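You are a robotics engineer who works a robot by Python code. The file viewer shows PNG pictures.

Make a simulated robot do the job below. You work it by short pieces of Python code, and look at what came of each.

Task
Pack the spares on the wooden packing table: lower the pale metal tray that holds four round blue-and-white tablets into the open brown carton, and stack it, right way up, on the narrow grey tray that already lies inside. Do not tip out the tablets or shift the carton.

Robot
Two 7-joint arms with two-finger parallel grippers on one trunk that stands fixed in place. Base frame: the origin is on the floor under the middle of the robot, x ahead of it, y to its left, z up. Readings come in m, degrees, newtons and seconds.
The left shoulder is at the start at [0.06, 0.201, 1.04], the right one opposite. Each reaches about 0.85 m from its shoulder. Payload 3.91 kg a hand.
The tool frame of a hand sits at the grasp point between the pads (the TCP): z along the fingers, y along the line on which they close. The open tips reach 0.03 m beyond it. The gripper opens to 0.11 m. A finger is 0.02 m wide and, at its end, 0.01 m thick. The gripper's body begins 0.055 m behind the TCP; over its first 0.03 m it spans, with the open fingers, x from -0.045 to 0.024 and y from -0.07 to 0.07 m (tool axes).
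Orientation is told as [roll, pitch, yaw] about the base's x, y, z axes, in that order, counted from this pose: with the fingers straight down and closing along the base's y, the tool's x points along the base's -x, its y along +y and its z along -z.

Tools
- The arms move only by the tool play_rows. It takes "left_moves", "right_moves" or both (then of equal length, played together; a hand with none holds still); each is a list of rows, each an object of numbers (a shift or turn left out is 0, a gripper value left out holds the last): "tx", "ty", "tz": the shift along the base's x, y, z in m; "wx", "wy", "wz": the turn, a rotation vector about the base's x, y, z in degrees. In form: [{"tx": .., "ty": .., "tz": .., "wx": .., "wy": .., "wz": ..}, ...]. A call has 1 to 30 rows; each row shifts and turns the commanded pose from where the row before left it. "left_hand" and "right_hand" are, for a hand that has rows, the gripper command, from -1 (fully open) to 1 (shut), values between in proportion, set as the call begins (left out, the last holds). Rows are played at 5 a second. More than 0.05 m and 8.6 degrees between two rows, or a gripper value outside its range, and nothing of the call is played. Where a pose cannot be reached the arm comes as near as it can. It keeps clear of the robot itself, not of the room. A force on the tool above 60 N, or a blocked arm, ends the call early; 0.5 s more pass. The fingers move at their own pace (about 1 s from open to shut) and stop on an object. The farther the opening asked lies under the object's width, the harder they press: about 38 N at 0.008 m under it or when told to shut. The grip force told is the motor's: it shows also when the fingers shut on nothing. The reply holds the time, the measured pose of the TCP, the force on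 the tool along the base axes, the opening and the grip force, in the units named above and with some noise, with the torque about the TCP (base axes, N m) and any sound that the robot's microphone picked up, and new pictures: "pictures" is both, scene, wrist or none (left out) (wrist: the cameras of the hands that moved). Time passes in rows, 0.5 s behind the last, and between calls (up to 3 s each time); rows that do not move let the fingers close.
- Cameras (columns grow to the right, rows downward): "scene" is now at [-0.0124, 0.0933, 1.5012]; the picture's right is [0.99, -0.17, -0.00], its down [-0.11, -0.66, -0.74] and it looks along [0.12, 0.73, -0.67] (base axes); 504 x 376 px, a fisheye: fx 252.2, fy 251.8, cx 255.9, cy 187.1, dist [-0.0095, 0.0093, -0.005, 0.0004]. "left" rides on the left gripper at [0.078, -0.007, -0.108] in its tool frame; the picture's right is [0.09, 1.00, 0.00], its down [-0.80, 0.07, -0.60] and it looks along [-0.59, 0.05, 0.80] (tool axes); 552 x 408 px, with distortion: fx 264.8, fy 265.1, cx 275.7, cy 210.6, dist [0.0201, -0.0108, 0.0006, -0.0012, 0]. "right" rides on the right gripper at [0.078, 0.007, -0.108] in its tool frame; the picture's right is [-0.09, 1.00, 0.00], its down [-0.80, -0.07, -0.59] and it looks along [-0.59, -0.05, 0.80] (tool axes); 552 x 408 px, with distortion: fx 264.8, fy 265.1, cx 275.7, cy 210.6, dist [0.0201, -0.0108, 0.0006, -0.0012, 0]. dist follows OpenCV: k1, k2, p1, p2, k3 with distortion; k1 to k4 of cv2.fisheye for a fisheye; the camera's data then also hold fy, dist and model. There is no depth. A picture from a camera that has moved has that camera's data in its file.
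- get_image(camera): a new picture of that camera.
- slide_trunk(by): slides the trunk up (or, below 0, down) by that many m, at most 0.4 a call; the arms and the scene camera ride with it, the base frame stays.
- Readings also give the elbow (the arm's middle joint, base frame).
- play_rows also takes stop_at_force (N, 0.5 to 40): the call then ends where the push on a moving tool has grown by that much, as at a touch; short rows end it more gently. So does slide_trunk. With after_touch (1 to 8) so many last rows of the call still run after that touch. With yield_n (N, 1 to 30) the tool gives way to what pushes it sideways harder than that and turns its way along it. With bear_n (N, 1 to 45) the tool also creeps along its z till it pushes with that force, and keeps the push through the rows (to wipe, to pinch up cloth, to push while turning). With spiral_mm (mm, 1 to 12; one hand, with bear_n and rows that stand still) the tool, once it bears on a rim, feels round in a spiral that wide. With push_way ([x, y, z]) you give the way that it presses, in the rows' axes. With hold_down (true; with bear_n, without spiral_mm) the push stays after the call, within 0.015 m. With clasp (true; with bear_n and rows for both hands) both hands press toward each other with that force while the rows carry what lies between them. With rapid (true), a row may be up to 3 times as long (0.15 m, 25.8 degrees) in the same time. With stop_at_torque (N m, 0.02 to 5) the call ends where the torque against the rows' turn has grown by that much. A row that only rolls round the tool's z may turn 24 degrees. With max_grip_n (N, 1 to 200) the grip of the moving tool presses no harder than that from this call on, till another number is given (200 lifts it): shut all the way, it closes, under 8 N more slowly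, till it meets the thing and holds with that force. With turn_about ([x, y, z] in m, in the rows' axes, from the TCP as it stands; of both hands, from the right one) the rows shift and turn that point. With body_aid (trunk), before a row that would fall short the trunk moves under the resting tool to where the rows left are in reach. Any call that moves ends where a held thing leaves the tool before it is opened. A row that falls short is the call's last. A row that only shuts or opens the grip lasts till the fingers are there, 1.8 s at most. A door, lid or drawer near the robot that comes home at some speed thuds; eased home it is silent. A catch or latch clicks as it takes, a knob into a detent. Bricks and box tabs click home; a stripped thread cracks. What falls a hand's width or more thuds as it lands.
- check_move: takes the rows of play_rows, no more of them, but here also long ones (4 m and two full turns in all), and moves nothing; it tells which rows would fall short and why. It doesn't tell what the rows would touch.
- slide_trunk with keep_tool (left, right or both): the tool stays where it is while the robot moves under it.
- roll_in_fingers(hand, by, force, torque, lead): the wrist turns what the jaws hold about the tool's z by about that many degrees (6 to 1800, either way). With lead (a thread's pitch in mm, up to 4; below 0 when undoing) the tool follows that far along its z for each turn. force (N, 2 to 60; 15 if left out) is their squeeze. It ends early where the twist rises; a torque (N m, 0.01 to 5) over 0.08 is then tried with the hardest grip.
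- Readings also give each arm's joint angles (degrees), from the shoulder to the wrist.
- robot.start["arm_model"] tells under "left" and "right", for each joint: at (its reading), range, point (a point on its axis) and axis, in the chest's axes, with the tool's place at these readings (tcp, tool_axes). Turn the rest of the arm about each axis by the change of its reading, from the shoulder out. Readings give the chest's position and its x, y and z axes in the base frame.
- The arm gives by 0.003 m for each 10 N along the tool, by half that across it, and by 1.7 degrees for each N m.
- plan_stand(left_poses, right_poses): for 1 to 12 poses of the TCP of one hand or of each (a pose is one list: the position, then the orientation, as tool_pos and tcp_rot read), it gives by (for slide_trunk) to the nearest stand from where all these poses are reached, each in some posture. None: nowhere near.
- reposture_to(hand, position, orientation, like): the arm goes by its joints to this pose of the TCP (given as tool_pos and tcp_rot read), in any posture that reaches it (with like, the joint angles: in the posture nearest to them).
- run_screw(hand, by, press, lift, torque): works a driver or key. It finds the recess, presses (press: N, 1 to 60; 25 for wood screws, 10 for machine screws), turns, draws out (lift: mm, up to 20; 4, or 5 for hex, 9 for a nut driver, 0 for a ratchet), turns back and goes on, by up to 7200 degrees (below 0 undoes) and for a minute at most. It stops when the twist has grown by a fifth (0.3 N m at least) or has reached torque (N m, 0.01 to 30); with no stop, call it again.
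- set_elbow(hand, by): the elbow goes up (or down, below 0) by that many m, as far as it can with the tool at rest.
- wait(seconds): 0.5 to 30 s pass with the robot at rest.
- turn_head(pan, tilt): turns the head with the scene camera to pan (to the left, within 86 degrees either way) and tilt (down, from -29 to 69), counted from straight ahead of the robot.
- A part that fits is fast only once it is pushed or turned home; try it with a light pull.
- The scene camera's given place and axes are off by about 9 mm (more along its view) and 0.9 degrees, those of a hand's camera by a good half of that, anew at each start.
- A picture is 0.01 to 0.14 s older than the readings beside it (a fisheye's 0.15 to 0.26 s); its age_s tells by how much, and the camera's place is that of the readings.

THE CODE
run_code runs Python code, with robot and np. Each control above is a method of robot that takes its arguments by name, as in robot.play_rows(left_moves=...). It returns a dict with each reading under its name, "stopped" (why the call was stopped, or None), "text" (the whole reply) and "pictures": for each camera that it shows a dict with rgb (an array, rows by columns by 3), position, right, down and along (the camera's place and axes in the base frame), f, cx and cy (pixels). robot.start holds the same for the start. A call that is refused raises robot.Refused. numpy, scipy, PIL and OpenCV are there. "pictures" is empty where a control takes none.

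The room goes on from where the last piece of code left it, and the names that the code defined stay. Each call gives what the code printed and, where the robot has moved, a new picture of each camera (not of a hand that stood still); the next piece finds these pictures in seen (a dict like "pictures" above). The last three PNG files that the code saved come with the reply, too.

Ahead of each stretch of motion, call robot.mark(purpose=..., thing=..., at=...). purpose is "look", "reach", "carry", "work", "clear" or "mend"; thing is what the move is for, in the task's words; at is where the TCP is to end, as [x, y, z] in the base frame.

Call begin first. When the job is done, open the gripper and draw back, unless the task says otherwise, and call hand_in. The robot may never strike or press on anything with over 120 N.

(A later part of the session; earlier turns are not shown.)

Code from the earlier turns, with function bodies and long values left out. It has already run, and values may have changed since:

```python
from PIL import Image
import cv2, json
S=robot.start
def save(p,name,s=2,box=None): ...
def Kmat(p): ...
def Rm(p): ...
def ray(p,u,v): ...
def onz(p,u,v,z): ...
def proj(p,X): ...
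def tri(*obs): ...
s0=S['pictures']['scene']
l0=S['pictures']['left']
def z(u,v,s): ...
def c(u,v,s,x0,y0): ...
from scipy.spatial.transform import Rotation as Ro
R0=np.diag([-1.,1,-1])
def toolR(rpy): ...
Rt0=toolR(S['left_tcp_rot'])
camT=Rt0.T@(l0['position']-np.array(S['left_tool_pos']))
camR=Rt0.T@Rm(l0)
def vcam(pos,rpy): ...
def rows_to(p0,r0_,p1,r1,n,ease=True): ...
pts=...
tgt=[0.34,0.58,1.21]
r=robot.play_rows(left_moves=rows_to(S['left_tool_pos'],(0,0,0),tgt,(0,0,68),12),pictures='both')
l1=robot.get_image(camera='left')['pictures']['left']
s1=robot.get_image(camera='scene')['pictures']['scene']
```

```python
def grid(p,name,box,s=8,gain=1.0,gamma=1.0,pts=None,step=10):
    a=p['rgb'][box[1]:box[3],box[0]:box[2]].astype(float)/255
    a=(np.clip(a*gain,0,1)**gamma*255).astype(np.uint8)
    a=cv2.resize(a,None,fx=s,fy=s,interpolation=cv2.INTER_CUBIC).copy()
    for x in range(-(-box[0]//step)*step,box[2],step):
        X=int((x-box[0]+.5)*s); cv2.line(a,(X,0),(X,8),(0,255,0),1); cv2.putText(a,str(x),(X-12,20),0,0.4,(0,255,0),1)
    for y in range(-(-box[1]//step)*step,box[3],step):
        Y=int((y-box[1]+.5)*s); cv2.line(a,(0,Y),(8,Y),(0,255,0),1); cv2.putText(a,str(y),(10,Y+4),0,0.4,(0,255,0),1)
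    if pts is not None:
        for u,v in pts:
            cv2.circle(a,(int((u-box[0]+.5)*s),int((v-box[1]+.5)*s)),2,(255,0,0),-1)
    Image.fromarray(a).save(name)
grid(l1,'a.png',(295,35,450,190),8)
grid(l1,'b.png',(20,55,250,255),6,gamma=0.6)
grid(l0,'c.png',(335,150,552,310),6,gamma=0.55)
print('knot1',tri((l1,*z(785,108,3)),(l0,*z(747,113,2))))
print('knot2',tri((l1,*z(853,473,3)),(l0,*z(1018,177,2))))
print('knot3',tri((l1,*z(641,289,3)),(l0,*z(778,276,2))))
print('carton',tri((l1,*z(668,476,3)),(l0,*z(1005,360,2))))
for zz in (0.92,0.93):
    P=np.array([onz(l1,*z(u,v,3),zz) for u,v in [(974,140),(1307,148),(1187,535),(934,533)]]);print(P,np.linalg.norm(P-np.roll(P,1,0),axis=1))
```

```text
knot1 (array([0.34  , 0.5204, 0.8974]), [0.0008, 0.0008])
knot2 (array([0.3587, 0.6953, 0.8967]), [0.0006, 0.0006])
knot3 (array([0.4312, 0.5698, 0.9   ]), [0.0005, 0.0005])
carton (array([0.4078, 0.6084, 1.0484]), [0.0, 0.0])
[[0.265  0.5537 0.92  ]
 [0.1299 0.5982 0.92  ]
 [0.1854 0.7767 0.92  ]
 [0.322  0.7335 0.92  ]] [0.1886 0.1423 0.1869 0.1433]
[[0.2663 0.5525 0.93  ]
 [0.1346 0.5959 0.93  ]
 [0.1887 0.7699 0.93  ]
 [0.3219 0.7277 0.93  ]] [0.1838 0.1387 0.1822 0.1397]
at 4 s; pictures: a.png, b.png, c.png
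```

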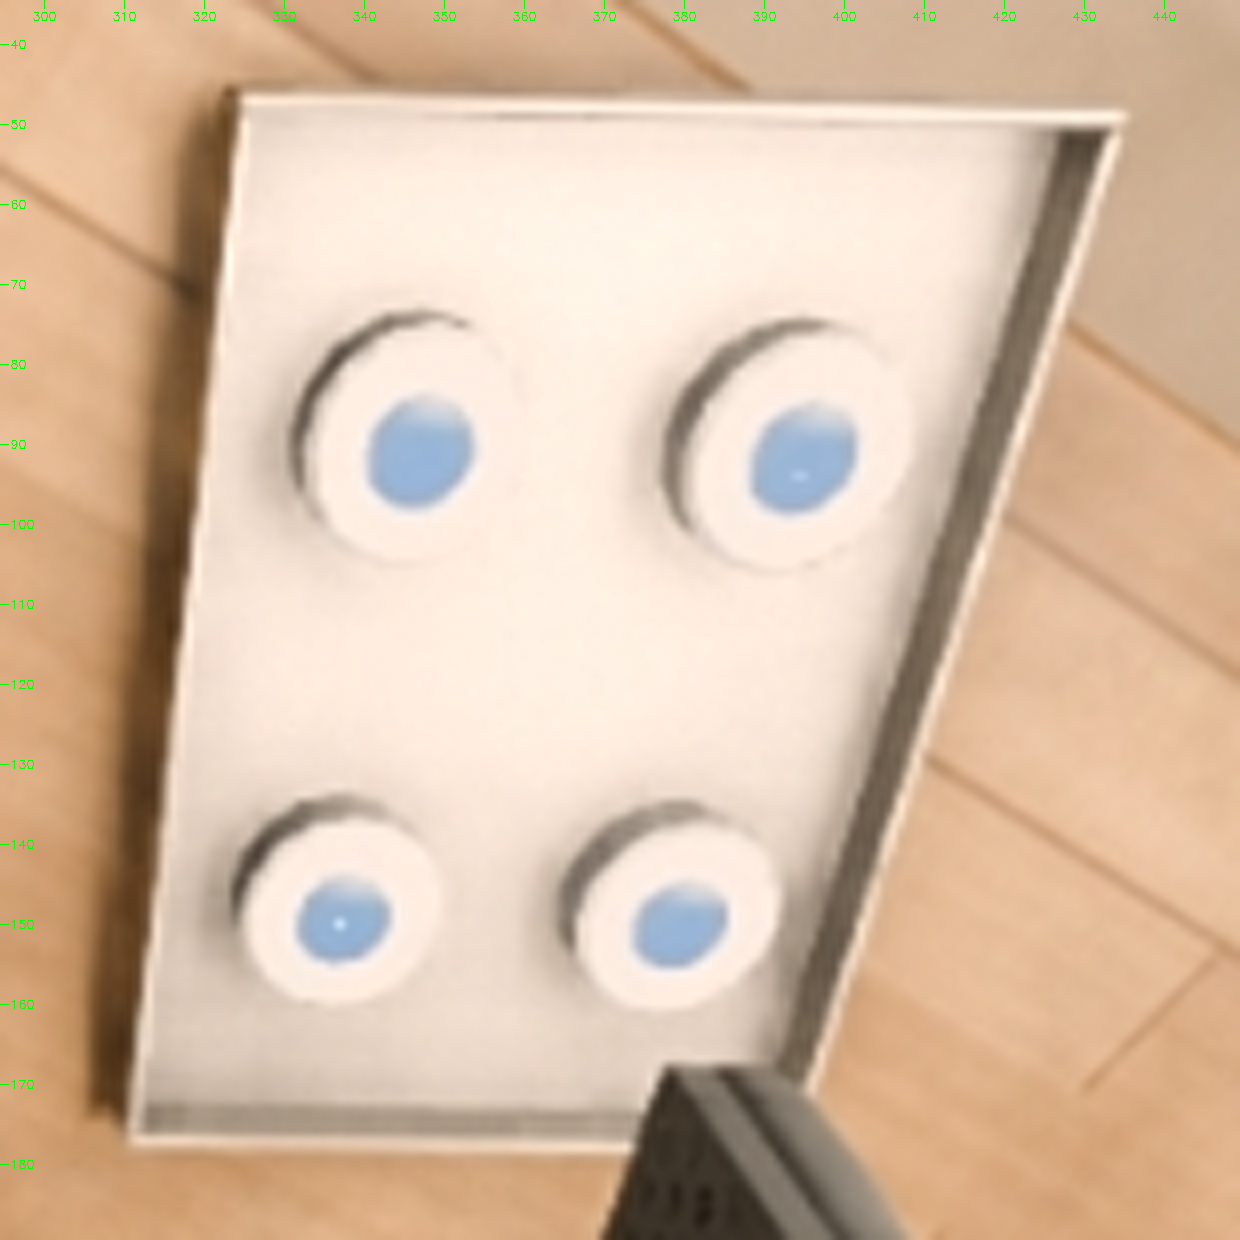

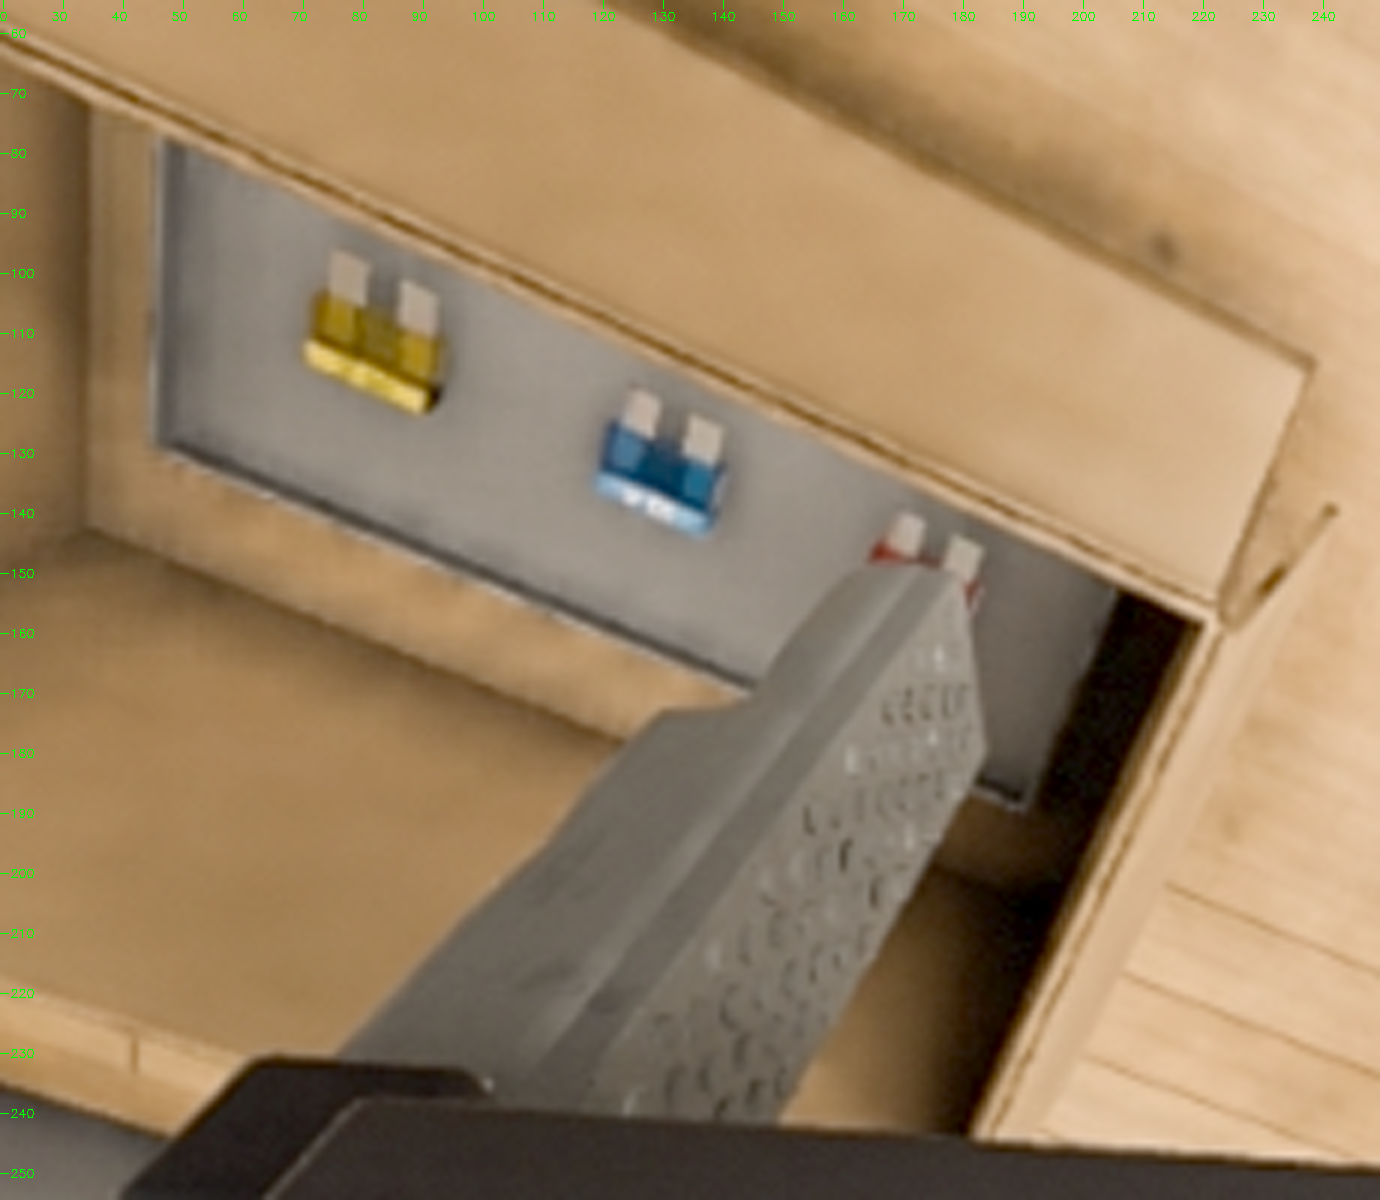

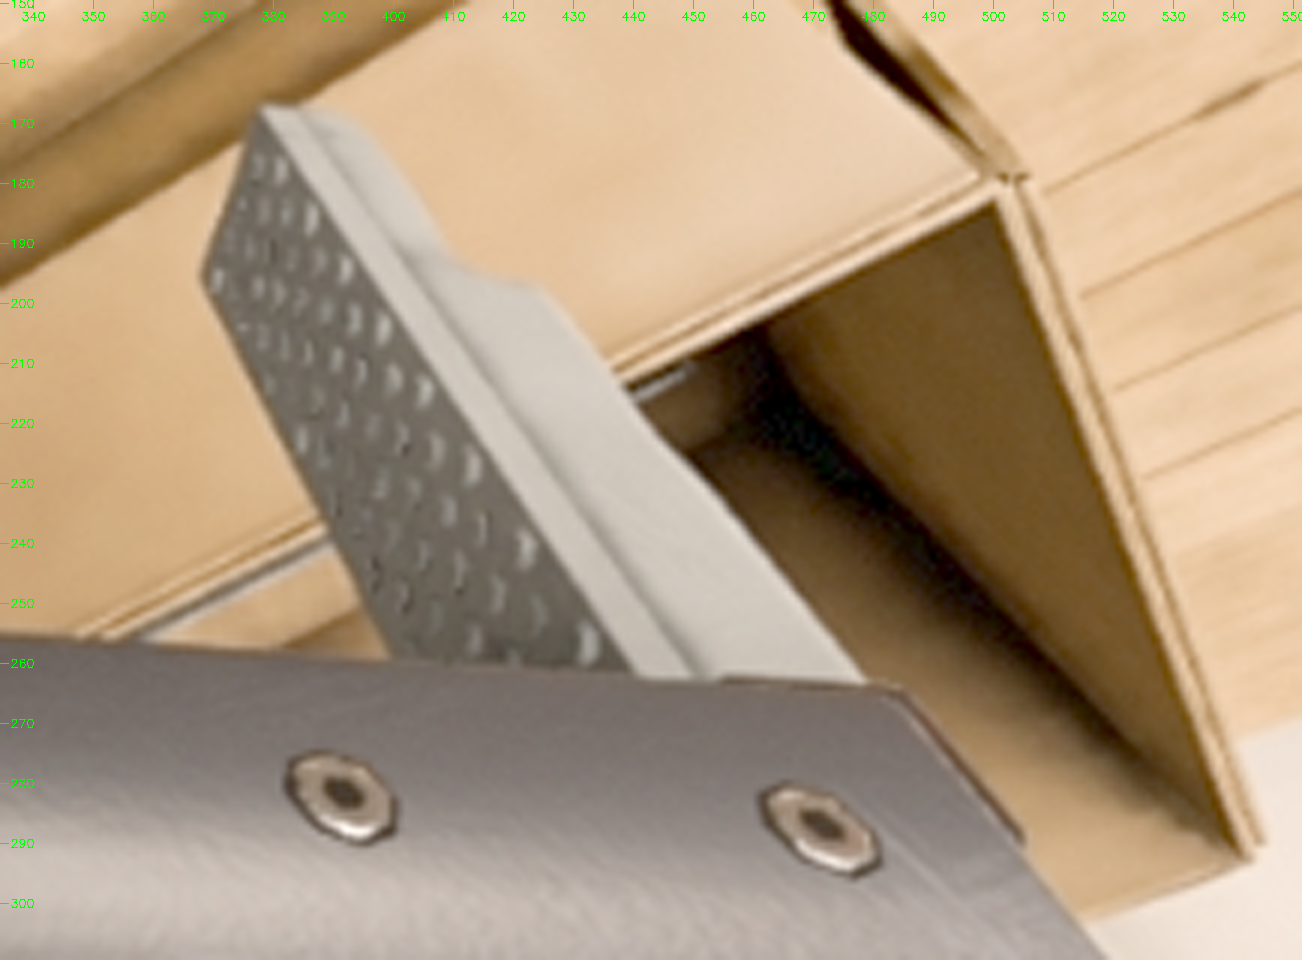

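```python
A=lambda u,v:c(u,v,8,295,35); B=lambda u,v:c(u,v,6,20,55); C=lambda u,v:c(u,v,6,335,150)
print('grey FL corner',tri((l1,*B(1025,812)),(l0,*C(692,374))))
print('carton inner NL',tri((l1,*B(1205,625)),(l0,*C(996,198))))
zr=1.048
NL=onz(l1,*B(1205,625),zr); print('NL',NL,onz(l0,*C(996,198),zr))
n2=onz(l1,*B(0,55),zr); print('near wall',n2,onz(l0,*C(120,638),zr))
FL=onz(l0,*C(1236,848),zr); print('FL',FL,onz(l1,*B(970,1135),zr))
print('far wall',onz(l1,*B(0,975),zr),onz(l1,*B(240,1050),zr))
U=(n2-NL);U/=np.linalg.norm(U);print(np.degrees(np.arctan2(U[1],U[0])))
V=np.array([-U[1],U[0],0])
uv=lambda X:np.array([(X-NL)@U,(X-NL)@V,X[2]])
print('FL',uv(FL),'far',uv(onz(l1,*B(0,975),zr)))
print('floor FR',uv(onz(l1,*B(88,530),0.903)),'floor far',uv(onz(l1,*B(615,742),0.903)),'floor right',uv(onz(l1,*B(90,110),0.903)))
for zz in (0.915,0.925,0.935):
    print(zz,'grey FR',uv(onz(l1,*B(153,448),zz)),'FL',uv(onz(l1,*B(1025,812),zz)),'R near',uv(onz(l1,*B(157,140),zz)),'l0 far',uv(onz(l0,*C(300,560),zz)))
for u,v in [(378,335),(662,465),(928,580)]: print('fuse',uv(onz(l1,*B(u,v),0.91)))
for n,(u,v) in dict(NL=(1086,506),NR=(1316,611),FR=(1322,510),FL=(1124,431)).items(): print(n,uv(onz(s1,*z(u,v,3),zr)))
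# tray rim height: the rim line seen in both hand pictures
for zz in (0.91,0.915,0.92,0.925):
    a=onz(l1,*A(240,95),zz);b=onz(l1,*A(128,1145),zz);d=(b-a)/np.linalg.norm(b-a);n=np.array([-d[1],d[0],0])
    print(zz,[(onz(l0,*c(u,v,5,400,0),zz)-a)@n for u,v in [(405,0),(759,248)]], onz(l1,*A(1117,125),zz), onz(l1,*A(140,1135),zz))
print('floor corners',onz(l1,*A(1060,130),0.901),onz(l1,*A(148,1103),0.901))
print(tri((l1,*A(1127,112)),(s1,*z(813,648,3))))
for u,v in [(420,450),(805,458),(343,918),(680,925)]: print('tablet',onz(l1,*A(u,v),0.914))
print('table edge',onz(l1,*z(980,0,3),0.899),onz(l1,*z(1655,490,3),0.899))
```

```text
grey FL corner (array([0.5342, 0.6996, 0.9128]), [0.0012, 0.0012])
carton inner NL (array([0.41  , 0.608 , 1.0491]), [0.0002, 0.0002])
NL [0.4101 0.6084 1.048 ] [0.4108 0.6091 1.048 ]
near wall [0.5423 0.473  1.048 ] [0.5103 0.5083 1.048 ]
FL [0.5474 0.7435 1.048 ] [0.5131 0.7092 1.048 ]
far wall [0.6836 0.6084 1.048 ] [0.6513 0.6399 1.048 ]
-45.69127021403774
FL [-0.0008  0.1926  1.048 ] far [0.1911 0.1957 1.048 ]
floor FR [0.2678 0.193  0.903 ] floor far [0.1332 0.1929 0.903 ] floor right [0.2691 0.0779 0.903 ]
0.915 grey FR [0.2463 0.151  0.915 ] FL [0.0204 0.1501 0.915 ] R near [0.2481 0.0713 0.915 ] l0 far [0.1304 0.1485 0.915 ]
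0.925 grey FR [0.2404 0.1438 0.925 ] FL [0.0201 0.1429 0.925 ] R near [0.2421 0.0661 0.925 ] l0 far [0.1287 0.1377 0.925 ]
0.935 grey FR [0.2344 0.1366 0.935 ] FL [0.0198 0.1357 0.935 ] R near [0.2361 0.0609 0.935 ] l0 far [0.1271 0.1268 0.935 ]
fuse [0.2023 0.0967 0.91  ]
fuse [0.1353 0.0969 0.91  ]
fuse [0.0665 0.095  0.91  ]
NL [-0.0046  0.0066  1.048 ]
NR [0.2678 0.006  1.048 ]
FR [0.2673 0.2127 1.048 ]
FL [-0.0078  0.1948  1.048 ]
0.91 [np.float64(-0.002031931975065494), np.float64(-0.0027325024594263897)] [0.1265 0.6015 0.91  ] [0.32  0.738 0.91 ]
0.915 [np.float64(-0.002559081814371166), np.float64(-0.0032492549926417973)] [0.1289 0.6004 0.915 ] [0.32   0.7352 0.915 ]
0.92 [np.float64(-0.003086231653676879), np.float64(-0.003766007525857191)] [0.1312 0.5992 0.92  ] [0.3199 0.7323 0.92  ]
0.925 [np.float64(-0.003613381492982559), np.float64(-0.0042827600590726505)] [0.1335 0.598  0.925 ] [0.3199 0.7295 0.925 ]
floor corners [0.1315 0.6016 0.901 ] [0.3167 0.7359 0.901 ]
(array([0.1215, 0.6021, 0.9037]), [0.0008, 0.0008])
tablet [0.2435 0.6164 0.914 ]
tablet [0.1787 0.6378 0.914 ]
tablet [0.2704 0.6994 0.914 ]
tablet [0.2058 0.7208 0.914 ]
table edge [0.2508 0.5089 0.899 ] [-0.0789  0.8393  0.899 ]
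at 4 s; pictures: none, as the robot has not moved
```

```python
def tool_ray(u,v):
    o,d=ray(l0,u,v); return camT,Rt0.T@d
for u,v in [(77,239),(487,265),(25,300),(535,331),(30,311),(0,345),(551,360)]:
    o,d=tool_ray(u,v); print((u,v),'z=-.055',o+d*(-0.055-o[2])/d[2],'x=.024',o+d*(0.024-o[0])/d[0])
for u,v,y in [(378,167,.055),(368,195,.055),(180,150,-.055),(184,179,-.055)]:
    o,d=tool_ray(u,v); print('tip',o+d*(y-o[1])/d[1])
def boxpts(x,y,zz,n=8):
    P=[]
    for t in np.linspace(0,1,n):
        for a in (0,1):
            for b in (0,1):
                P+= [[x[0]+t*(x[1]-x[0]),y[a],zz[b]],[x[a],y[0]+t*(y[1]-y[0]),zz[b]],[x[a],y[b],zz[0]+t*(zz[1]-zz[0])]]
    return np.array(P)
P=np.vstack([boxpts((-.024,.024),(-.06,.06),(-.055,-.10)),[[0,.06,.03],[0,-.06,.03],camT]])
W=P@Rt0.T+S['left_tool_pos']
grid(s0,'a.png',(365,115,455,225),11,gamma=0.55,pts=proj(s0,W))
grid(s0,'b.png',(365,115,455,225),11,gamma=0.55)
grid(l1,'c.png',(0,200,552,408),3,gamma=0.55,step=50)
```

```text
(77, 239) z=-.055 [ 0.0253 -0.0536 -0.055 ] x=.024 [ 0.024  -0.0548 -0.0537]
(487, 265) z=-.055 [ 0.0254  0.0599 -0.055 ] x=.024 [ 0.024   0.0616 -0.0536]
(25, 300) z=-.055 [-0.0036 -0.0794 -0.055 ] x=.024 [ 0.024  -0.0544 -0.0727]
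(535, 331) z=-.055 [-0.0067  0.0971 -0.055 ] x=.024 [ 0.024   0.0598 -0.074 ]
(30, 311) z=-.055 [-0.0099 -0.0806 -0.055 ] x=.024 [ 0.024  -0.0517 -0.0751]
(0, 345) z=-.055 [-0.0346 -0.1025 -0.055 ] x=.024 [ 0.024  -0.052  -0.0822]
(551, 360) z=-.055 [-0.0275  0.1191 -0.055 ] x=.024 [ 0.024   0.058  -0.0805]
tip [0.0167 0.055  0.0215]
tip [-0.0014  0.055   0.0216]
tip [ 0.0099 -0.055   0.0365]
tip [-0.0093 -0.055   0.0366]
at 4 s; pictures: a.png, b.png, c.png
```

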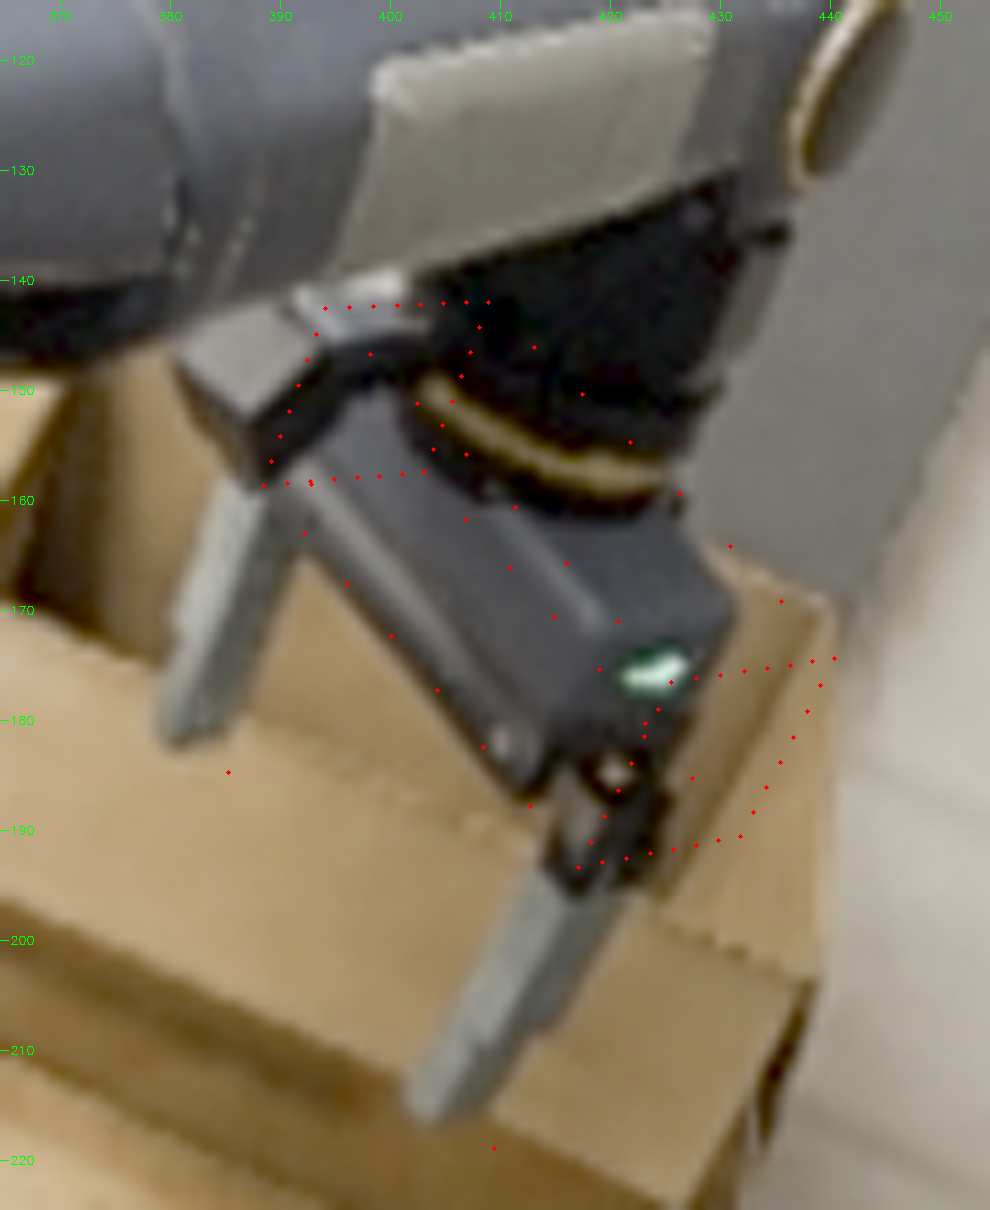

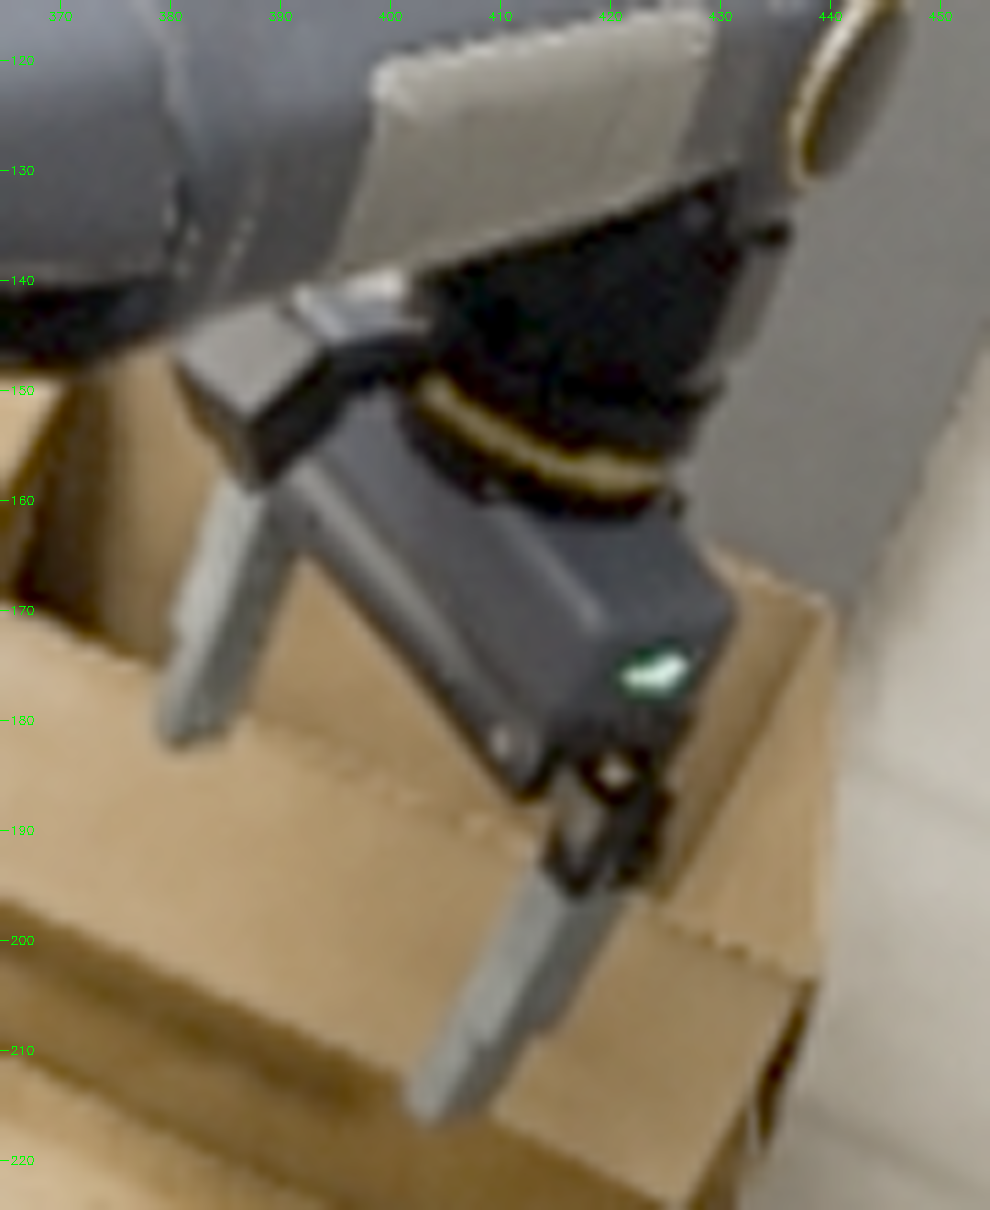

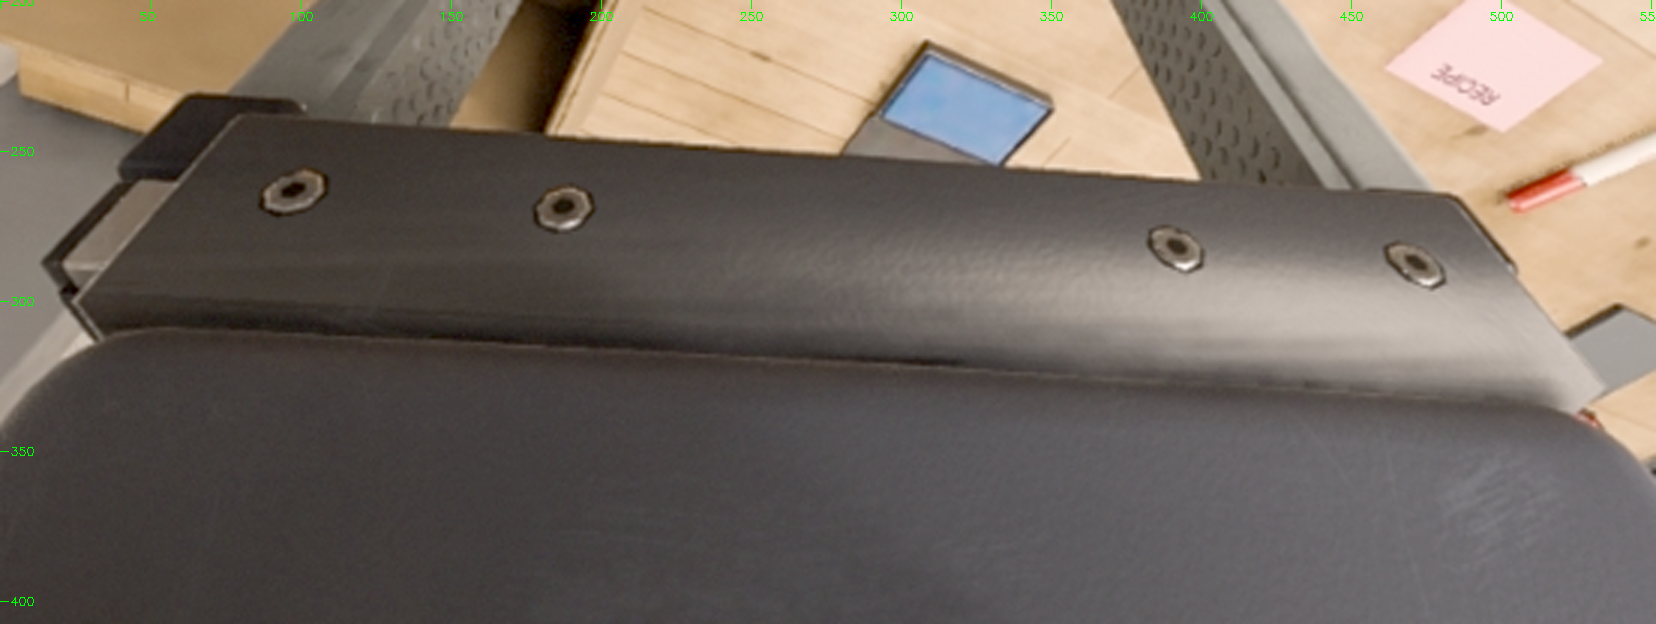

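```python
from scipy.optimize import least_squares
grid(l0,'a.png',(145,135,205,195),14,gamma=0.8)
grid(l1,'b.png',(350,150,410,210),14,gamma=0.8)
AM=S['arm_model']['left']
def fk(q,dz=0):
    R=np.eye(3);t=np.zeros(3);el=None
    for i in range(7):
        a=np.array(AM['axis'][i]);a/=np.linalg.norm(a);p=np.array(AM['point'][i])
        if i==3: el=R@p+t
        Ri=Ro.from_rotvec(a*np.radians(q[i]-AM['at'][i])).as_matrix()
        t=R@(p-Ri@p)+t;R=R@Ri
    CA=np.array(S['chest axes']).T;cp=np.array(S['chest position'])+[0,0,dz]
    return CA@(R@np.array(AM['tcp'])+t)+cp, CA@R@np.array(AM['tool_axes']).T, CA@el+cp
print(fk(r['left_joint angles'])[0],r['left_tool_pos'])
lo,hi=np.array(AM['range']).T
def ik(pos,rpy,q0,dz=0):
    Rt=toolR(rpy);q0=np.clip(q0,lo+4,hi-4)
    def f(q):
        p,R,_=fk(q,dz); return np.r_[(p-pos)*1000,np.degrees(Ro.from_matrix(R@Rt.T).as_rotvec())*3,(q-q0)*0.01]
    s=least_squares(f,q0,bounds=(lo+3,hi-3)); return s.x.round(0),np.abs(s.fun[:6]).max().round(1)
NL=np.array([0.4101,0.6084,0.]);
W_=lambda u,v,zz:NL+u*U+v*V+np.array([0,0,zz])
q=np.array(r['left_joint angles'])
for u in (0.065,0.203):
  for yaw,pit,q7 in ((44.3,0,0),(-135.7,6,-160),(-135.7,12,-160)):
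    for dz in (0,0.1):
        print(u,yaw,pit,dz,[ik(W_(u,0.0965-0.03*np.sin(np.radians(pit)),zz),(0,pit,yaw),np.r_[q[:6],q7],dz) for zz in (1.11,0.95)])
```

```text
[0.3389 0.579  1.2105] [0.3393, 0.5798, 1.2084]
0.065 44.3 0 0 [(array([ 33.,  51.,  -9.,   5.,  -9., 105.,   2.]), np.float64(14.0)), (array([ 36.,  58., -13.,  19.,  -4.,  90.,   2.]), np.float64(0.0))]
0.065 44.3 0 0.1 [(array([ 36.,  59., -12.,   5.,  -4., 102.,   2.]), np.float64(1.7)), (array([ 37.,  62., -13.,  28.,  -4.,  77.,   3.]), np.float64(0.0))]
0.065 -135.7 6 0 [(array([  42.,   51.,   78.,   15.,  -89.,  105., -169.]), np.float64(7.5)), (array([  43.,   49.,   15.,   37.,  -29.,   78., -169.]), np.float64(0.0))]
0.065 -135.7 6 0.1 [(array([  43.,   49.,   26.,   28.,  -39.,   88., -169.]), np.float64(0.0)), (array([  44.,   55.,    9.,   42.,  -25.,   65., -169.]), np.float64(0.0))]
0.065 -135.7 12 0 [(array([  42.,   47.,   54.,   19.,  -65.,   99., -169.]), np.float64(0.1)), (array([  40.,   43.,    5.,   49.,  -22.,   65., -169.]), np.float64(0.0))]
0.065 -135.7 12 0.1 [(array([  40.,   41.,   10.,   43.,  -25.,   74., -169.]), np.float64(0.0)), (array([  41.,   50.,    0.,   53.,  -20.,   53., -169.]), np.float64(0.0))]
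0.203 44.3 0 0 [(array([ 20.,  55.,  -8.,   5., -12., 102.,  14.]), np.float64(23.9)), (array([ 25.,  68., -13.,   5.,  -6.,  96.,  14.]), np.float64(4.2))]
0.203 44.3 0 0.1 [(array([ 23.,  63., -11.,   5.,  -8.,  99.,  14.]), np.float64(9.8)), (array([ 28.,  76., -13.,   5.,  -4.,  89.,  14.]), np.float64(0.0))]
0.203 -135.7 6 0 [(array([  19.,   55.,  -11.,    5.,  -11.,  100., -166.]), np.float64(14.1)), (array([  22.,   59.,  -13.,   24.,   -8.,   82., -164.]), np.float64(0.0))]
0.203 -135.7 6 0.1 [(array([  22.,   62.,  -14.,    7.,   -7.,   96., -165.]), np.float64(0.0)), (array([  25.,   64.,  -12.,   32.,   -9.,   69., -163.]), np.float64(0.0))]
0.203 -135.7 12 0 [(array([  19.,   55.,  -15.,    5.,  -10.,   98., -166.]), np.float64(4.3)), (array([  20.,   52.,  -13.,   39.,  -12.,   69., -161.]), np.float64(0.0))]
0.203 -135.7 12 0.1 [(array([  19.,   51.,  -13.,   32.,  -11.,   78., -162.]), np.float64(0.0)), (array([  23.,   59.,  -12.,   44.,  -12.,   57., -160.]), np.float64(0.0))]
at 4 s; pictures: a.png, b.png
```

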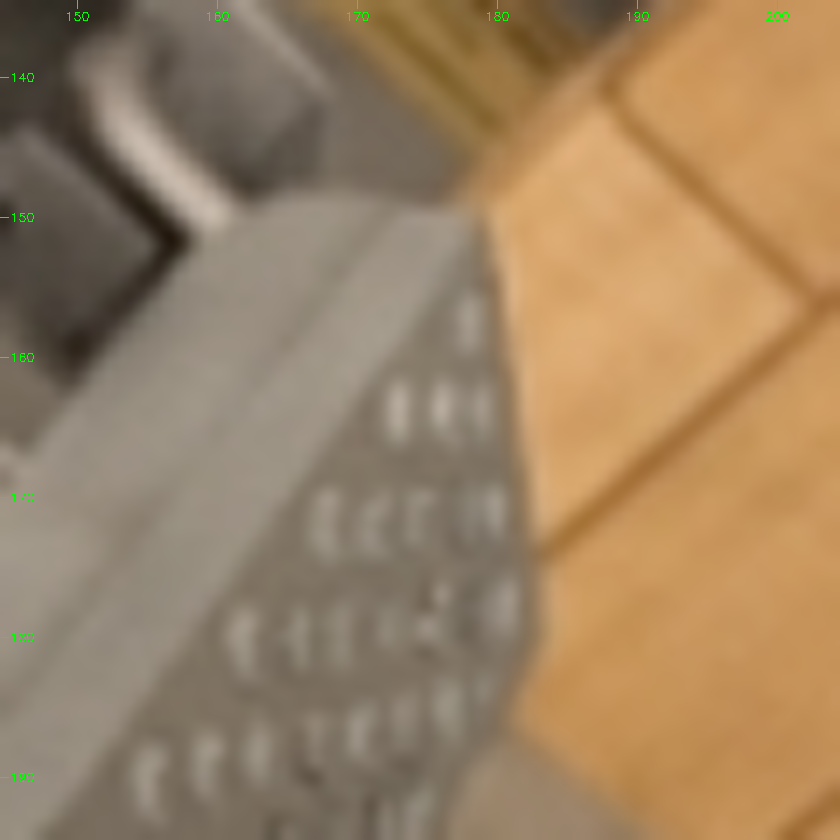

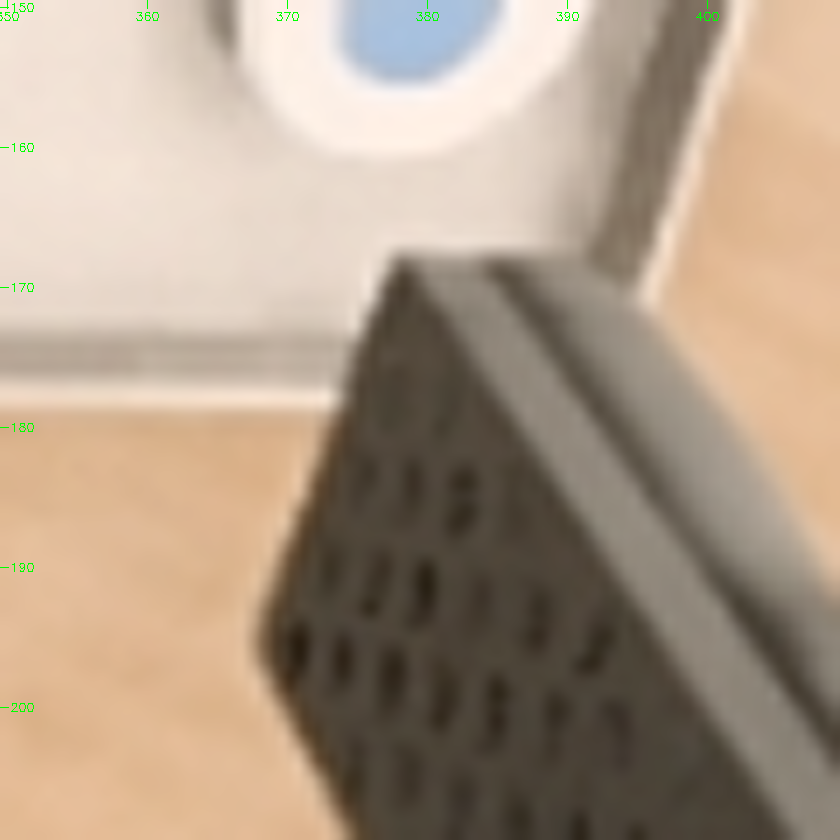

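```python
def toolpose(p):
    Rw=Rm(p)@camR.T; u_,_,vt=np.linalg.svd(Rw); Rw=u_@vt
    return np.array(p['position'])-Rw@camT,Rw
def corr(p,x):
    t,Rw=toolpose(p); q=dict(p); q['position']=t+Rw@(camT+x[:3])
    Cc=Rw@Ro.from_rotvec(x[3:6]).as_matrix()@camR; q['right'],q['down'],q['along']=Cc.T; return q
def toolcam(x):
    q={k:v for k,v in l0.items() if k!='rgb'}; q['position']=camT+x[:3]
    q['right'],q['down'],q['along']=(Ro.from_rotvec(x[3:6]).as_matrix()@camR).T; return q
tips=[((1,-.055),c(482,208,14,145,135)),((-1,-.055),c(545,635,14,145,135)),((1,.055),c(396,254,14,350,150)),((-1,.055),c(254,645,14,350,150))]
tracks=[[(l1,*z(785,108,3)),(l0,*z(747,113,2))],[(l1,*z(853,473,3)),(l0,*z(1018,177,2))],[(l1,*z(641,289,3)),(l0,*z(778,276,2))],
 [(l1,*B(1205,625)),(l0,*C(996,198))],[(l1,*B(1313,358)),(l0,*z(890,264,2))],[(l1,*z(810,328,3)),(l0,*c(155,268,5,400,0))]]
ontable=[0,1,2,5]
def BA():
    X0=np.array([tri(*t)[0] for t in tracks]).ravel()
    def f(y):
        x=y[:6];hw,bw,bz,tz,tl=y[6:11];X=y[11:].reshape(-1,3);tc=toolcam(x)
        e=[x[:3]/0.003,x[3:]/np.radians(0.35),[(hw-0.01)/0.0005,(bz+0.055)/0.002,(tl-0.03)/0.0005]]
        for (sx,yy),px in tips: e.append((proj(tc,[sx*hw,yy,tl])[0]-px)/0.5)
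        e.append((proj(tc,[0.024,-bw,bz])[0]-(79,238))/1);e.append((proj(tc,[0.024,bw,bz])[0]-(484,265))/1)
        for t,Xi in zip(tracks,X):
            for p,u,v in t: e.append((proj(corr(p,x),Xi)[0]-(u,v))/0.7)
        e.append((X[ontable,2]-tz)/0.0003)
        return np.concatenate(e)
    s=least_squares(f,np.r_[np.zeros(6),0.01,0.058,-0.055,0.9,0.03,X0],x_scale=0.001)
    sd=np.sqrt(np.diag(np.linalg.inv(s.jac.T@s.jac)))
    print('dT',s.x[:3],'dR',np.degrees(s.x[3:6]),'hw,bw,bz,table,tip',s.x[6:11],'sd table',sd[9],'rms',np.sqrt(np.mean(s.fun**2)));print(s.x[11:].reshape(-1,3));return s.x[:6]
hx=BA()
L1=corr(l1,hx)
P=np.array([onz(L1,*A(u,v),0.917) for u,v in [(240,95),(1127,111),(793,1155),(128,1146)]]);print(P,np.linalg.norm(P-np.roll(P,1,0),axis=1))
d=(P[3]-P[0])+(P[2]-P[1]);ang=np.degrees(np.arctan2(d[1],d[0]));print(ang,np.degrees(np.arctan2(*(P[0]-P[1])[1::-1])))
mid=(P[2]+P[3])/2-0.001*d/np.linalg.norm(d);print(mid)
rp=(0,10,ang-90); rq=(0,10,-135.7)
pre=np.r_[mid[:2],0.955]-toolR(rp)@[0,0,0.024]
g=pre-[0,0,0.045]
way=[(tgt,(0,0,68)),(pre,rp),(g,rp),(g+[0,0,0.07],rp),(W_(0.203,0.092,1.01),rq),(W_(0.203,0.092,0.85),rq)]
rows=sum([rows_to(*a,*b,4,False) for a,b in zip(way,way[1:])],[])
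print(pre,robot.check_move(left_moves=rows)['text'])
```

```text
dT [-0.0027 -0.0033  0.0033] dR [-0.0407 -0.7693 -0.3904] hw,bw,bz,table,tip [ 0.0096  0.054  -0.0542  0.8366  0.0299] sd table 0.005941739491002081 rms 3.7503853984962254
[[0.3509 0.5328 0.8367]
 [0.3711 0.7362 0.8367]
 [0.4566 0.5917 0.8367]
 [0.42   0.6184 1.0345]
 [0.4013 0.5963 0.9594]
 [0.3518 0.623  0.8363]]
[[0.2702 0.5599 0.917 ]
 [0.1349 0.6027 0.917 ]
 [0.1912 0.785  0.917 ]
 [0.3272 0.742  0.917 ]] [0.1908 0.1419 0.1908 0.1426]
72.72672776494863 -17.545267296307443
[0.2589 0.7626 0.917 ]
[0.2629 0.7613 0.9786] every row is in reach
at 4 s; pictures: scene
```

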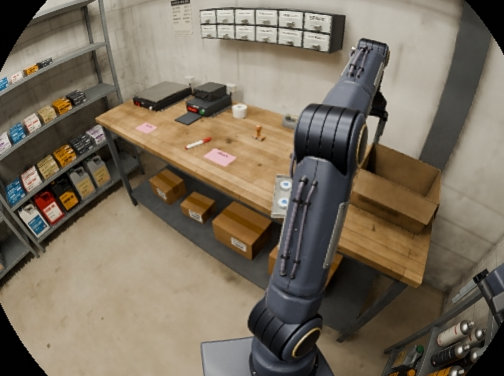

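```python
tracks[5]=[(l1,*z(810,328,3)),(l0,*c(215,412,5,400,0))]
hx=BA()
L1=corr(l1,hx)
P=np.array([onz(L1,*A(u,v),0.917) for u,v in [(240,95),(1127,111),(793,1155),(128,1146)]]);print(P,np.linalg.norm(P-np.roll(P,1,0),axis=1))
d=(P[3]-P[0])+(P[2]-P[1]);ang=np.degrees(np.arctan2(d[1],d[0]));print(ang,np.degrees(np.arctan2(*(P[0]-P[1])[1::-1])))
mid=(P[2]+P[3])/2-0.001*d/np.linalg.norm(d);print(mid)
```

```text
dT [-0.0049 -0.0023  0.0022] dR [ 0.3204  0.1758 -0.3106] hw,bw,bz,table,tip [ 0.0095  0.0525 -0.0558  0.8749  0.03  ] sd table 0.0049345834168526065 rms 0.671881630084654
[[0.3457 0.5227 0.8749]
 [0.3641 0.7058 0.8749]
 [0.4421 0.5759 0.8749]
 [0.4182 0.6151 1.0356]
 [0.3982 0.5913 0.9642]
 [0.3647 0.6187 0.8749]]
[[0.27   0.5554 0.917 ]
 [0.135  0.5982 0.917 ]
 [0.1925 0.7781 0.917 ]
 [0.3272 0.7357 0.917 ]] [0.1892 0.1416 0.1888 0.1412]
72.3235788147102 -17.599163612263183
[0.2596 0.7559 0.917 ]
at 4 s; pictures: none, as the robot has not moved
```

```python
def rect(p,zz,x0,x1,y0,y1,res=0.001):
    xs=np.arange(x0,x1,res);ys=np.arange(y1,y0,-res);X,Y=np.meshgrid(xs,ys)
    Pw=np.c_[X.ravel(),Y.ravel(),np.full(X.size,zz)]
    m=proj(p,Pw).reshape(*X.shape,2).astype(np.float32)
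    cc=(Pw-p['position'])@Rm(p); bad=((cc[:,2]<0.01)|(np.hypot(cc[:,0],cc[:,1])>1.6*cc[:,2])).reshape(X.shape)
    if p['model']!='fisheye': m[bad]=-10
    return cv2.remap(p['rgb'],m[...,0],m[...,1],cv2.INTER_CUBIC),m
bx=(0.1,0.8,0.25,0.85)
a,ma=rect(corr(l0,hx),0.875,*bx);b,mb=rect(corr(l1,hx),0.875,*bx);cs,mc=rect(s0,0.875,*bx)
Image.fromarray(np.vstack([np.hstack([a,b]),np.hstack([cs,a//2+b//2])])).save('a.png')
grid(s1,'b.png',(330,100,460,300),6,gamma=0.7)
grid(s1,'c.png',(170,120,300,230),9,gamma=0.9)
```

```text
at 4 s; pictures: a.png, b.png, c.png
```

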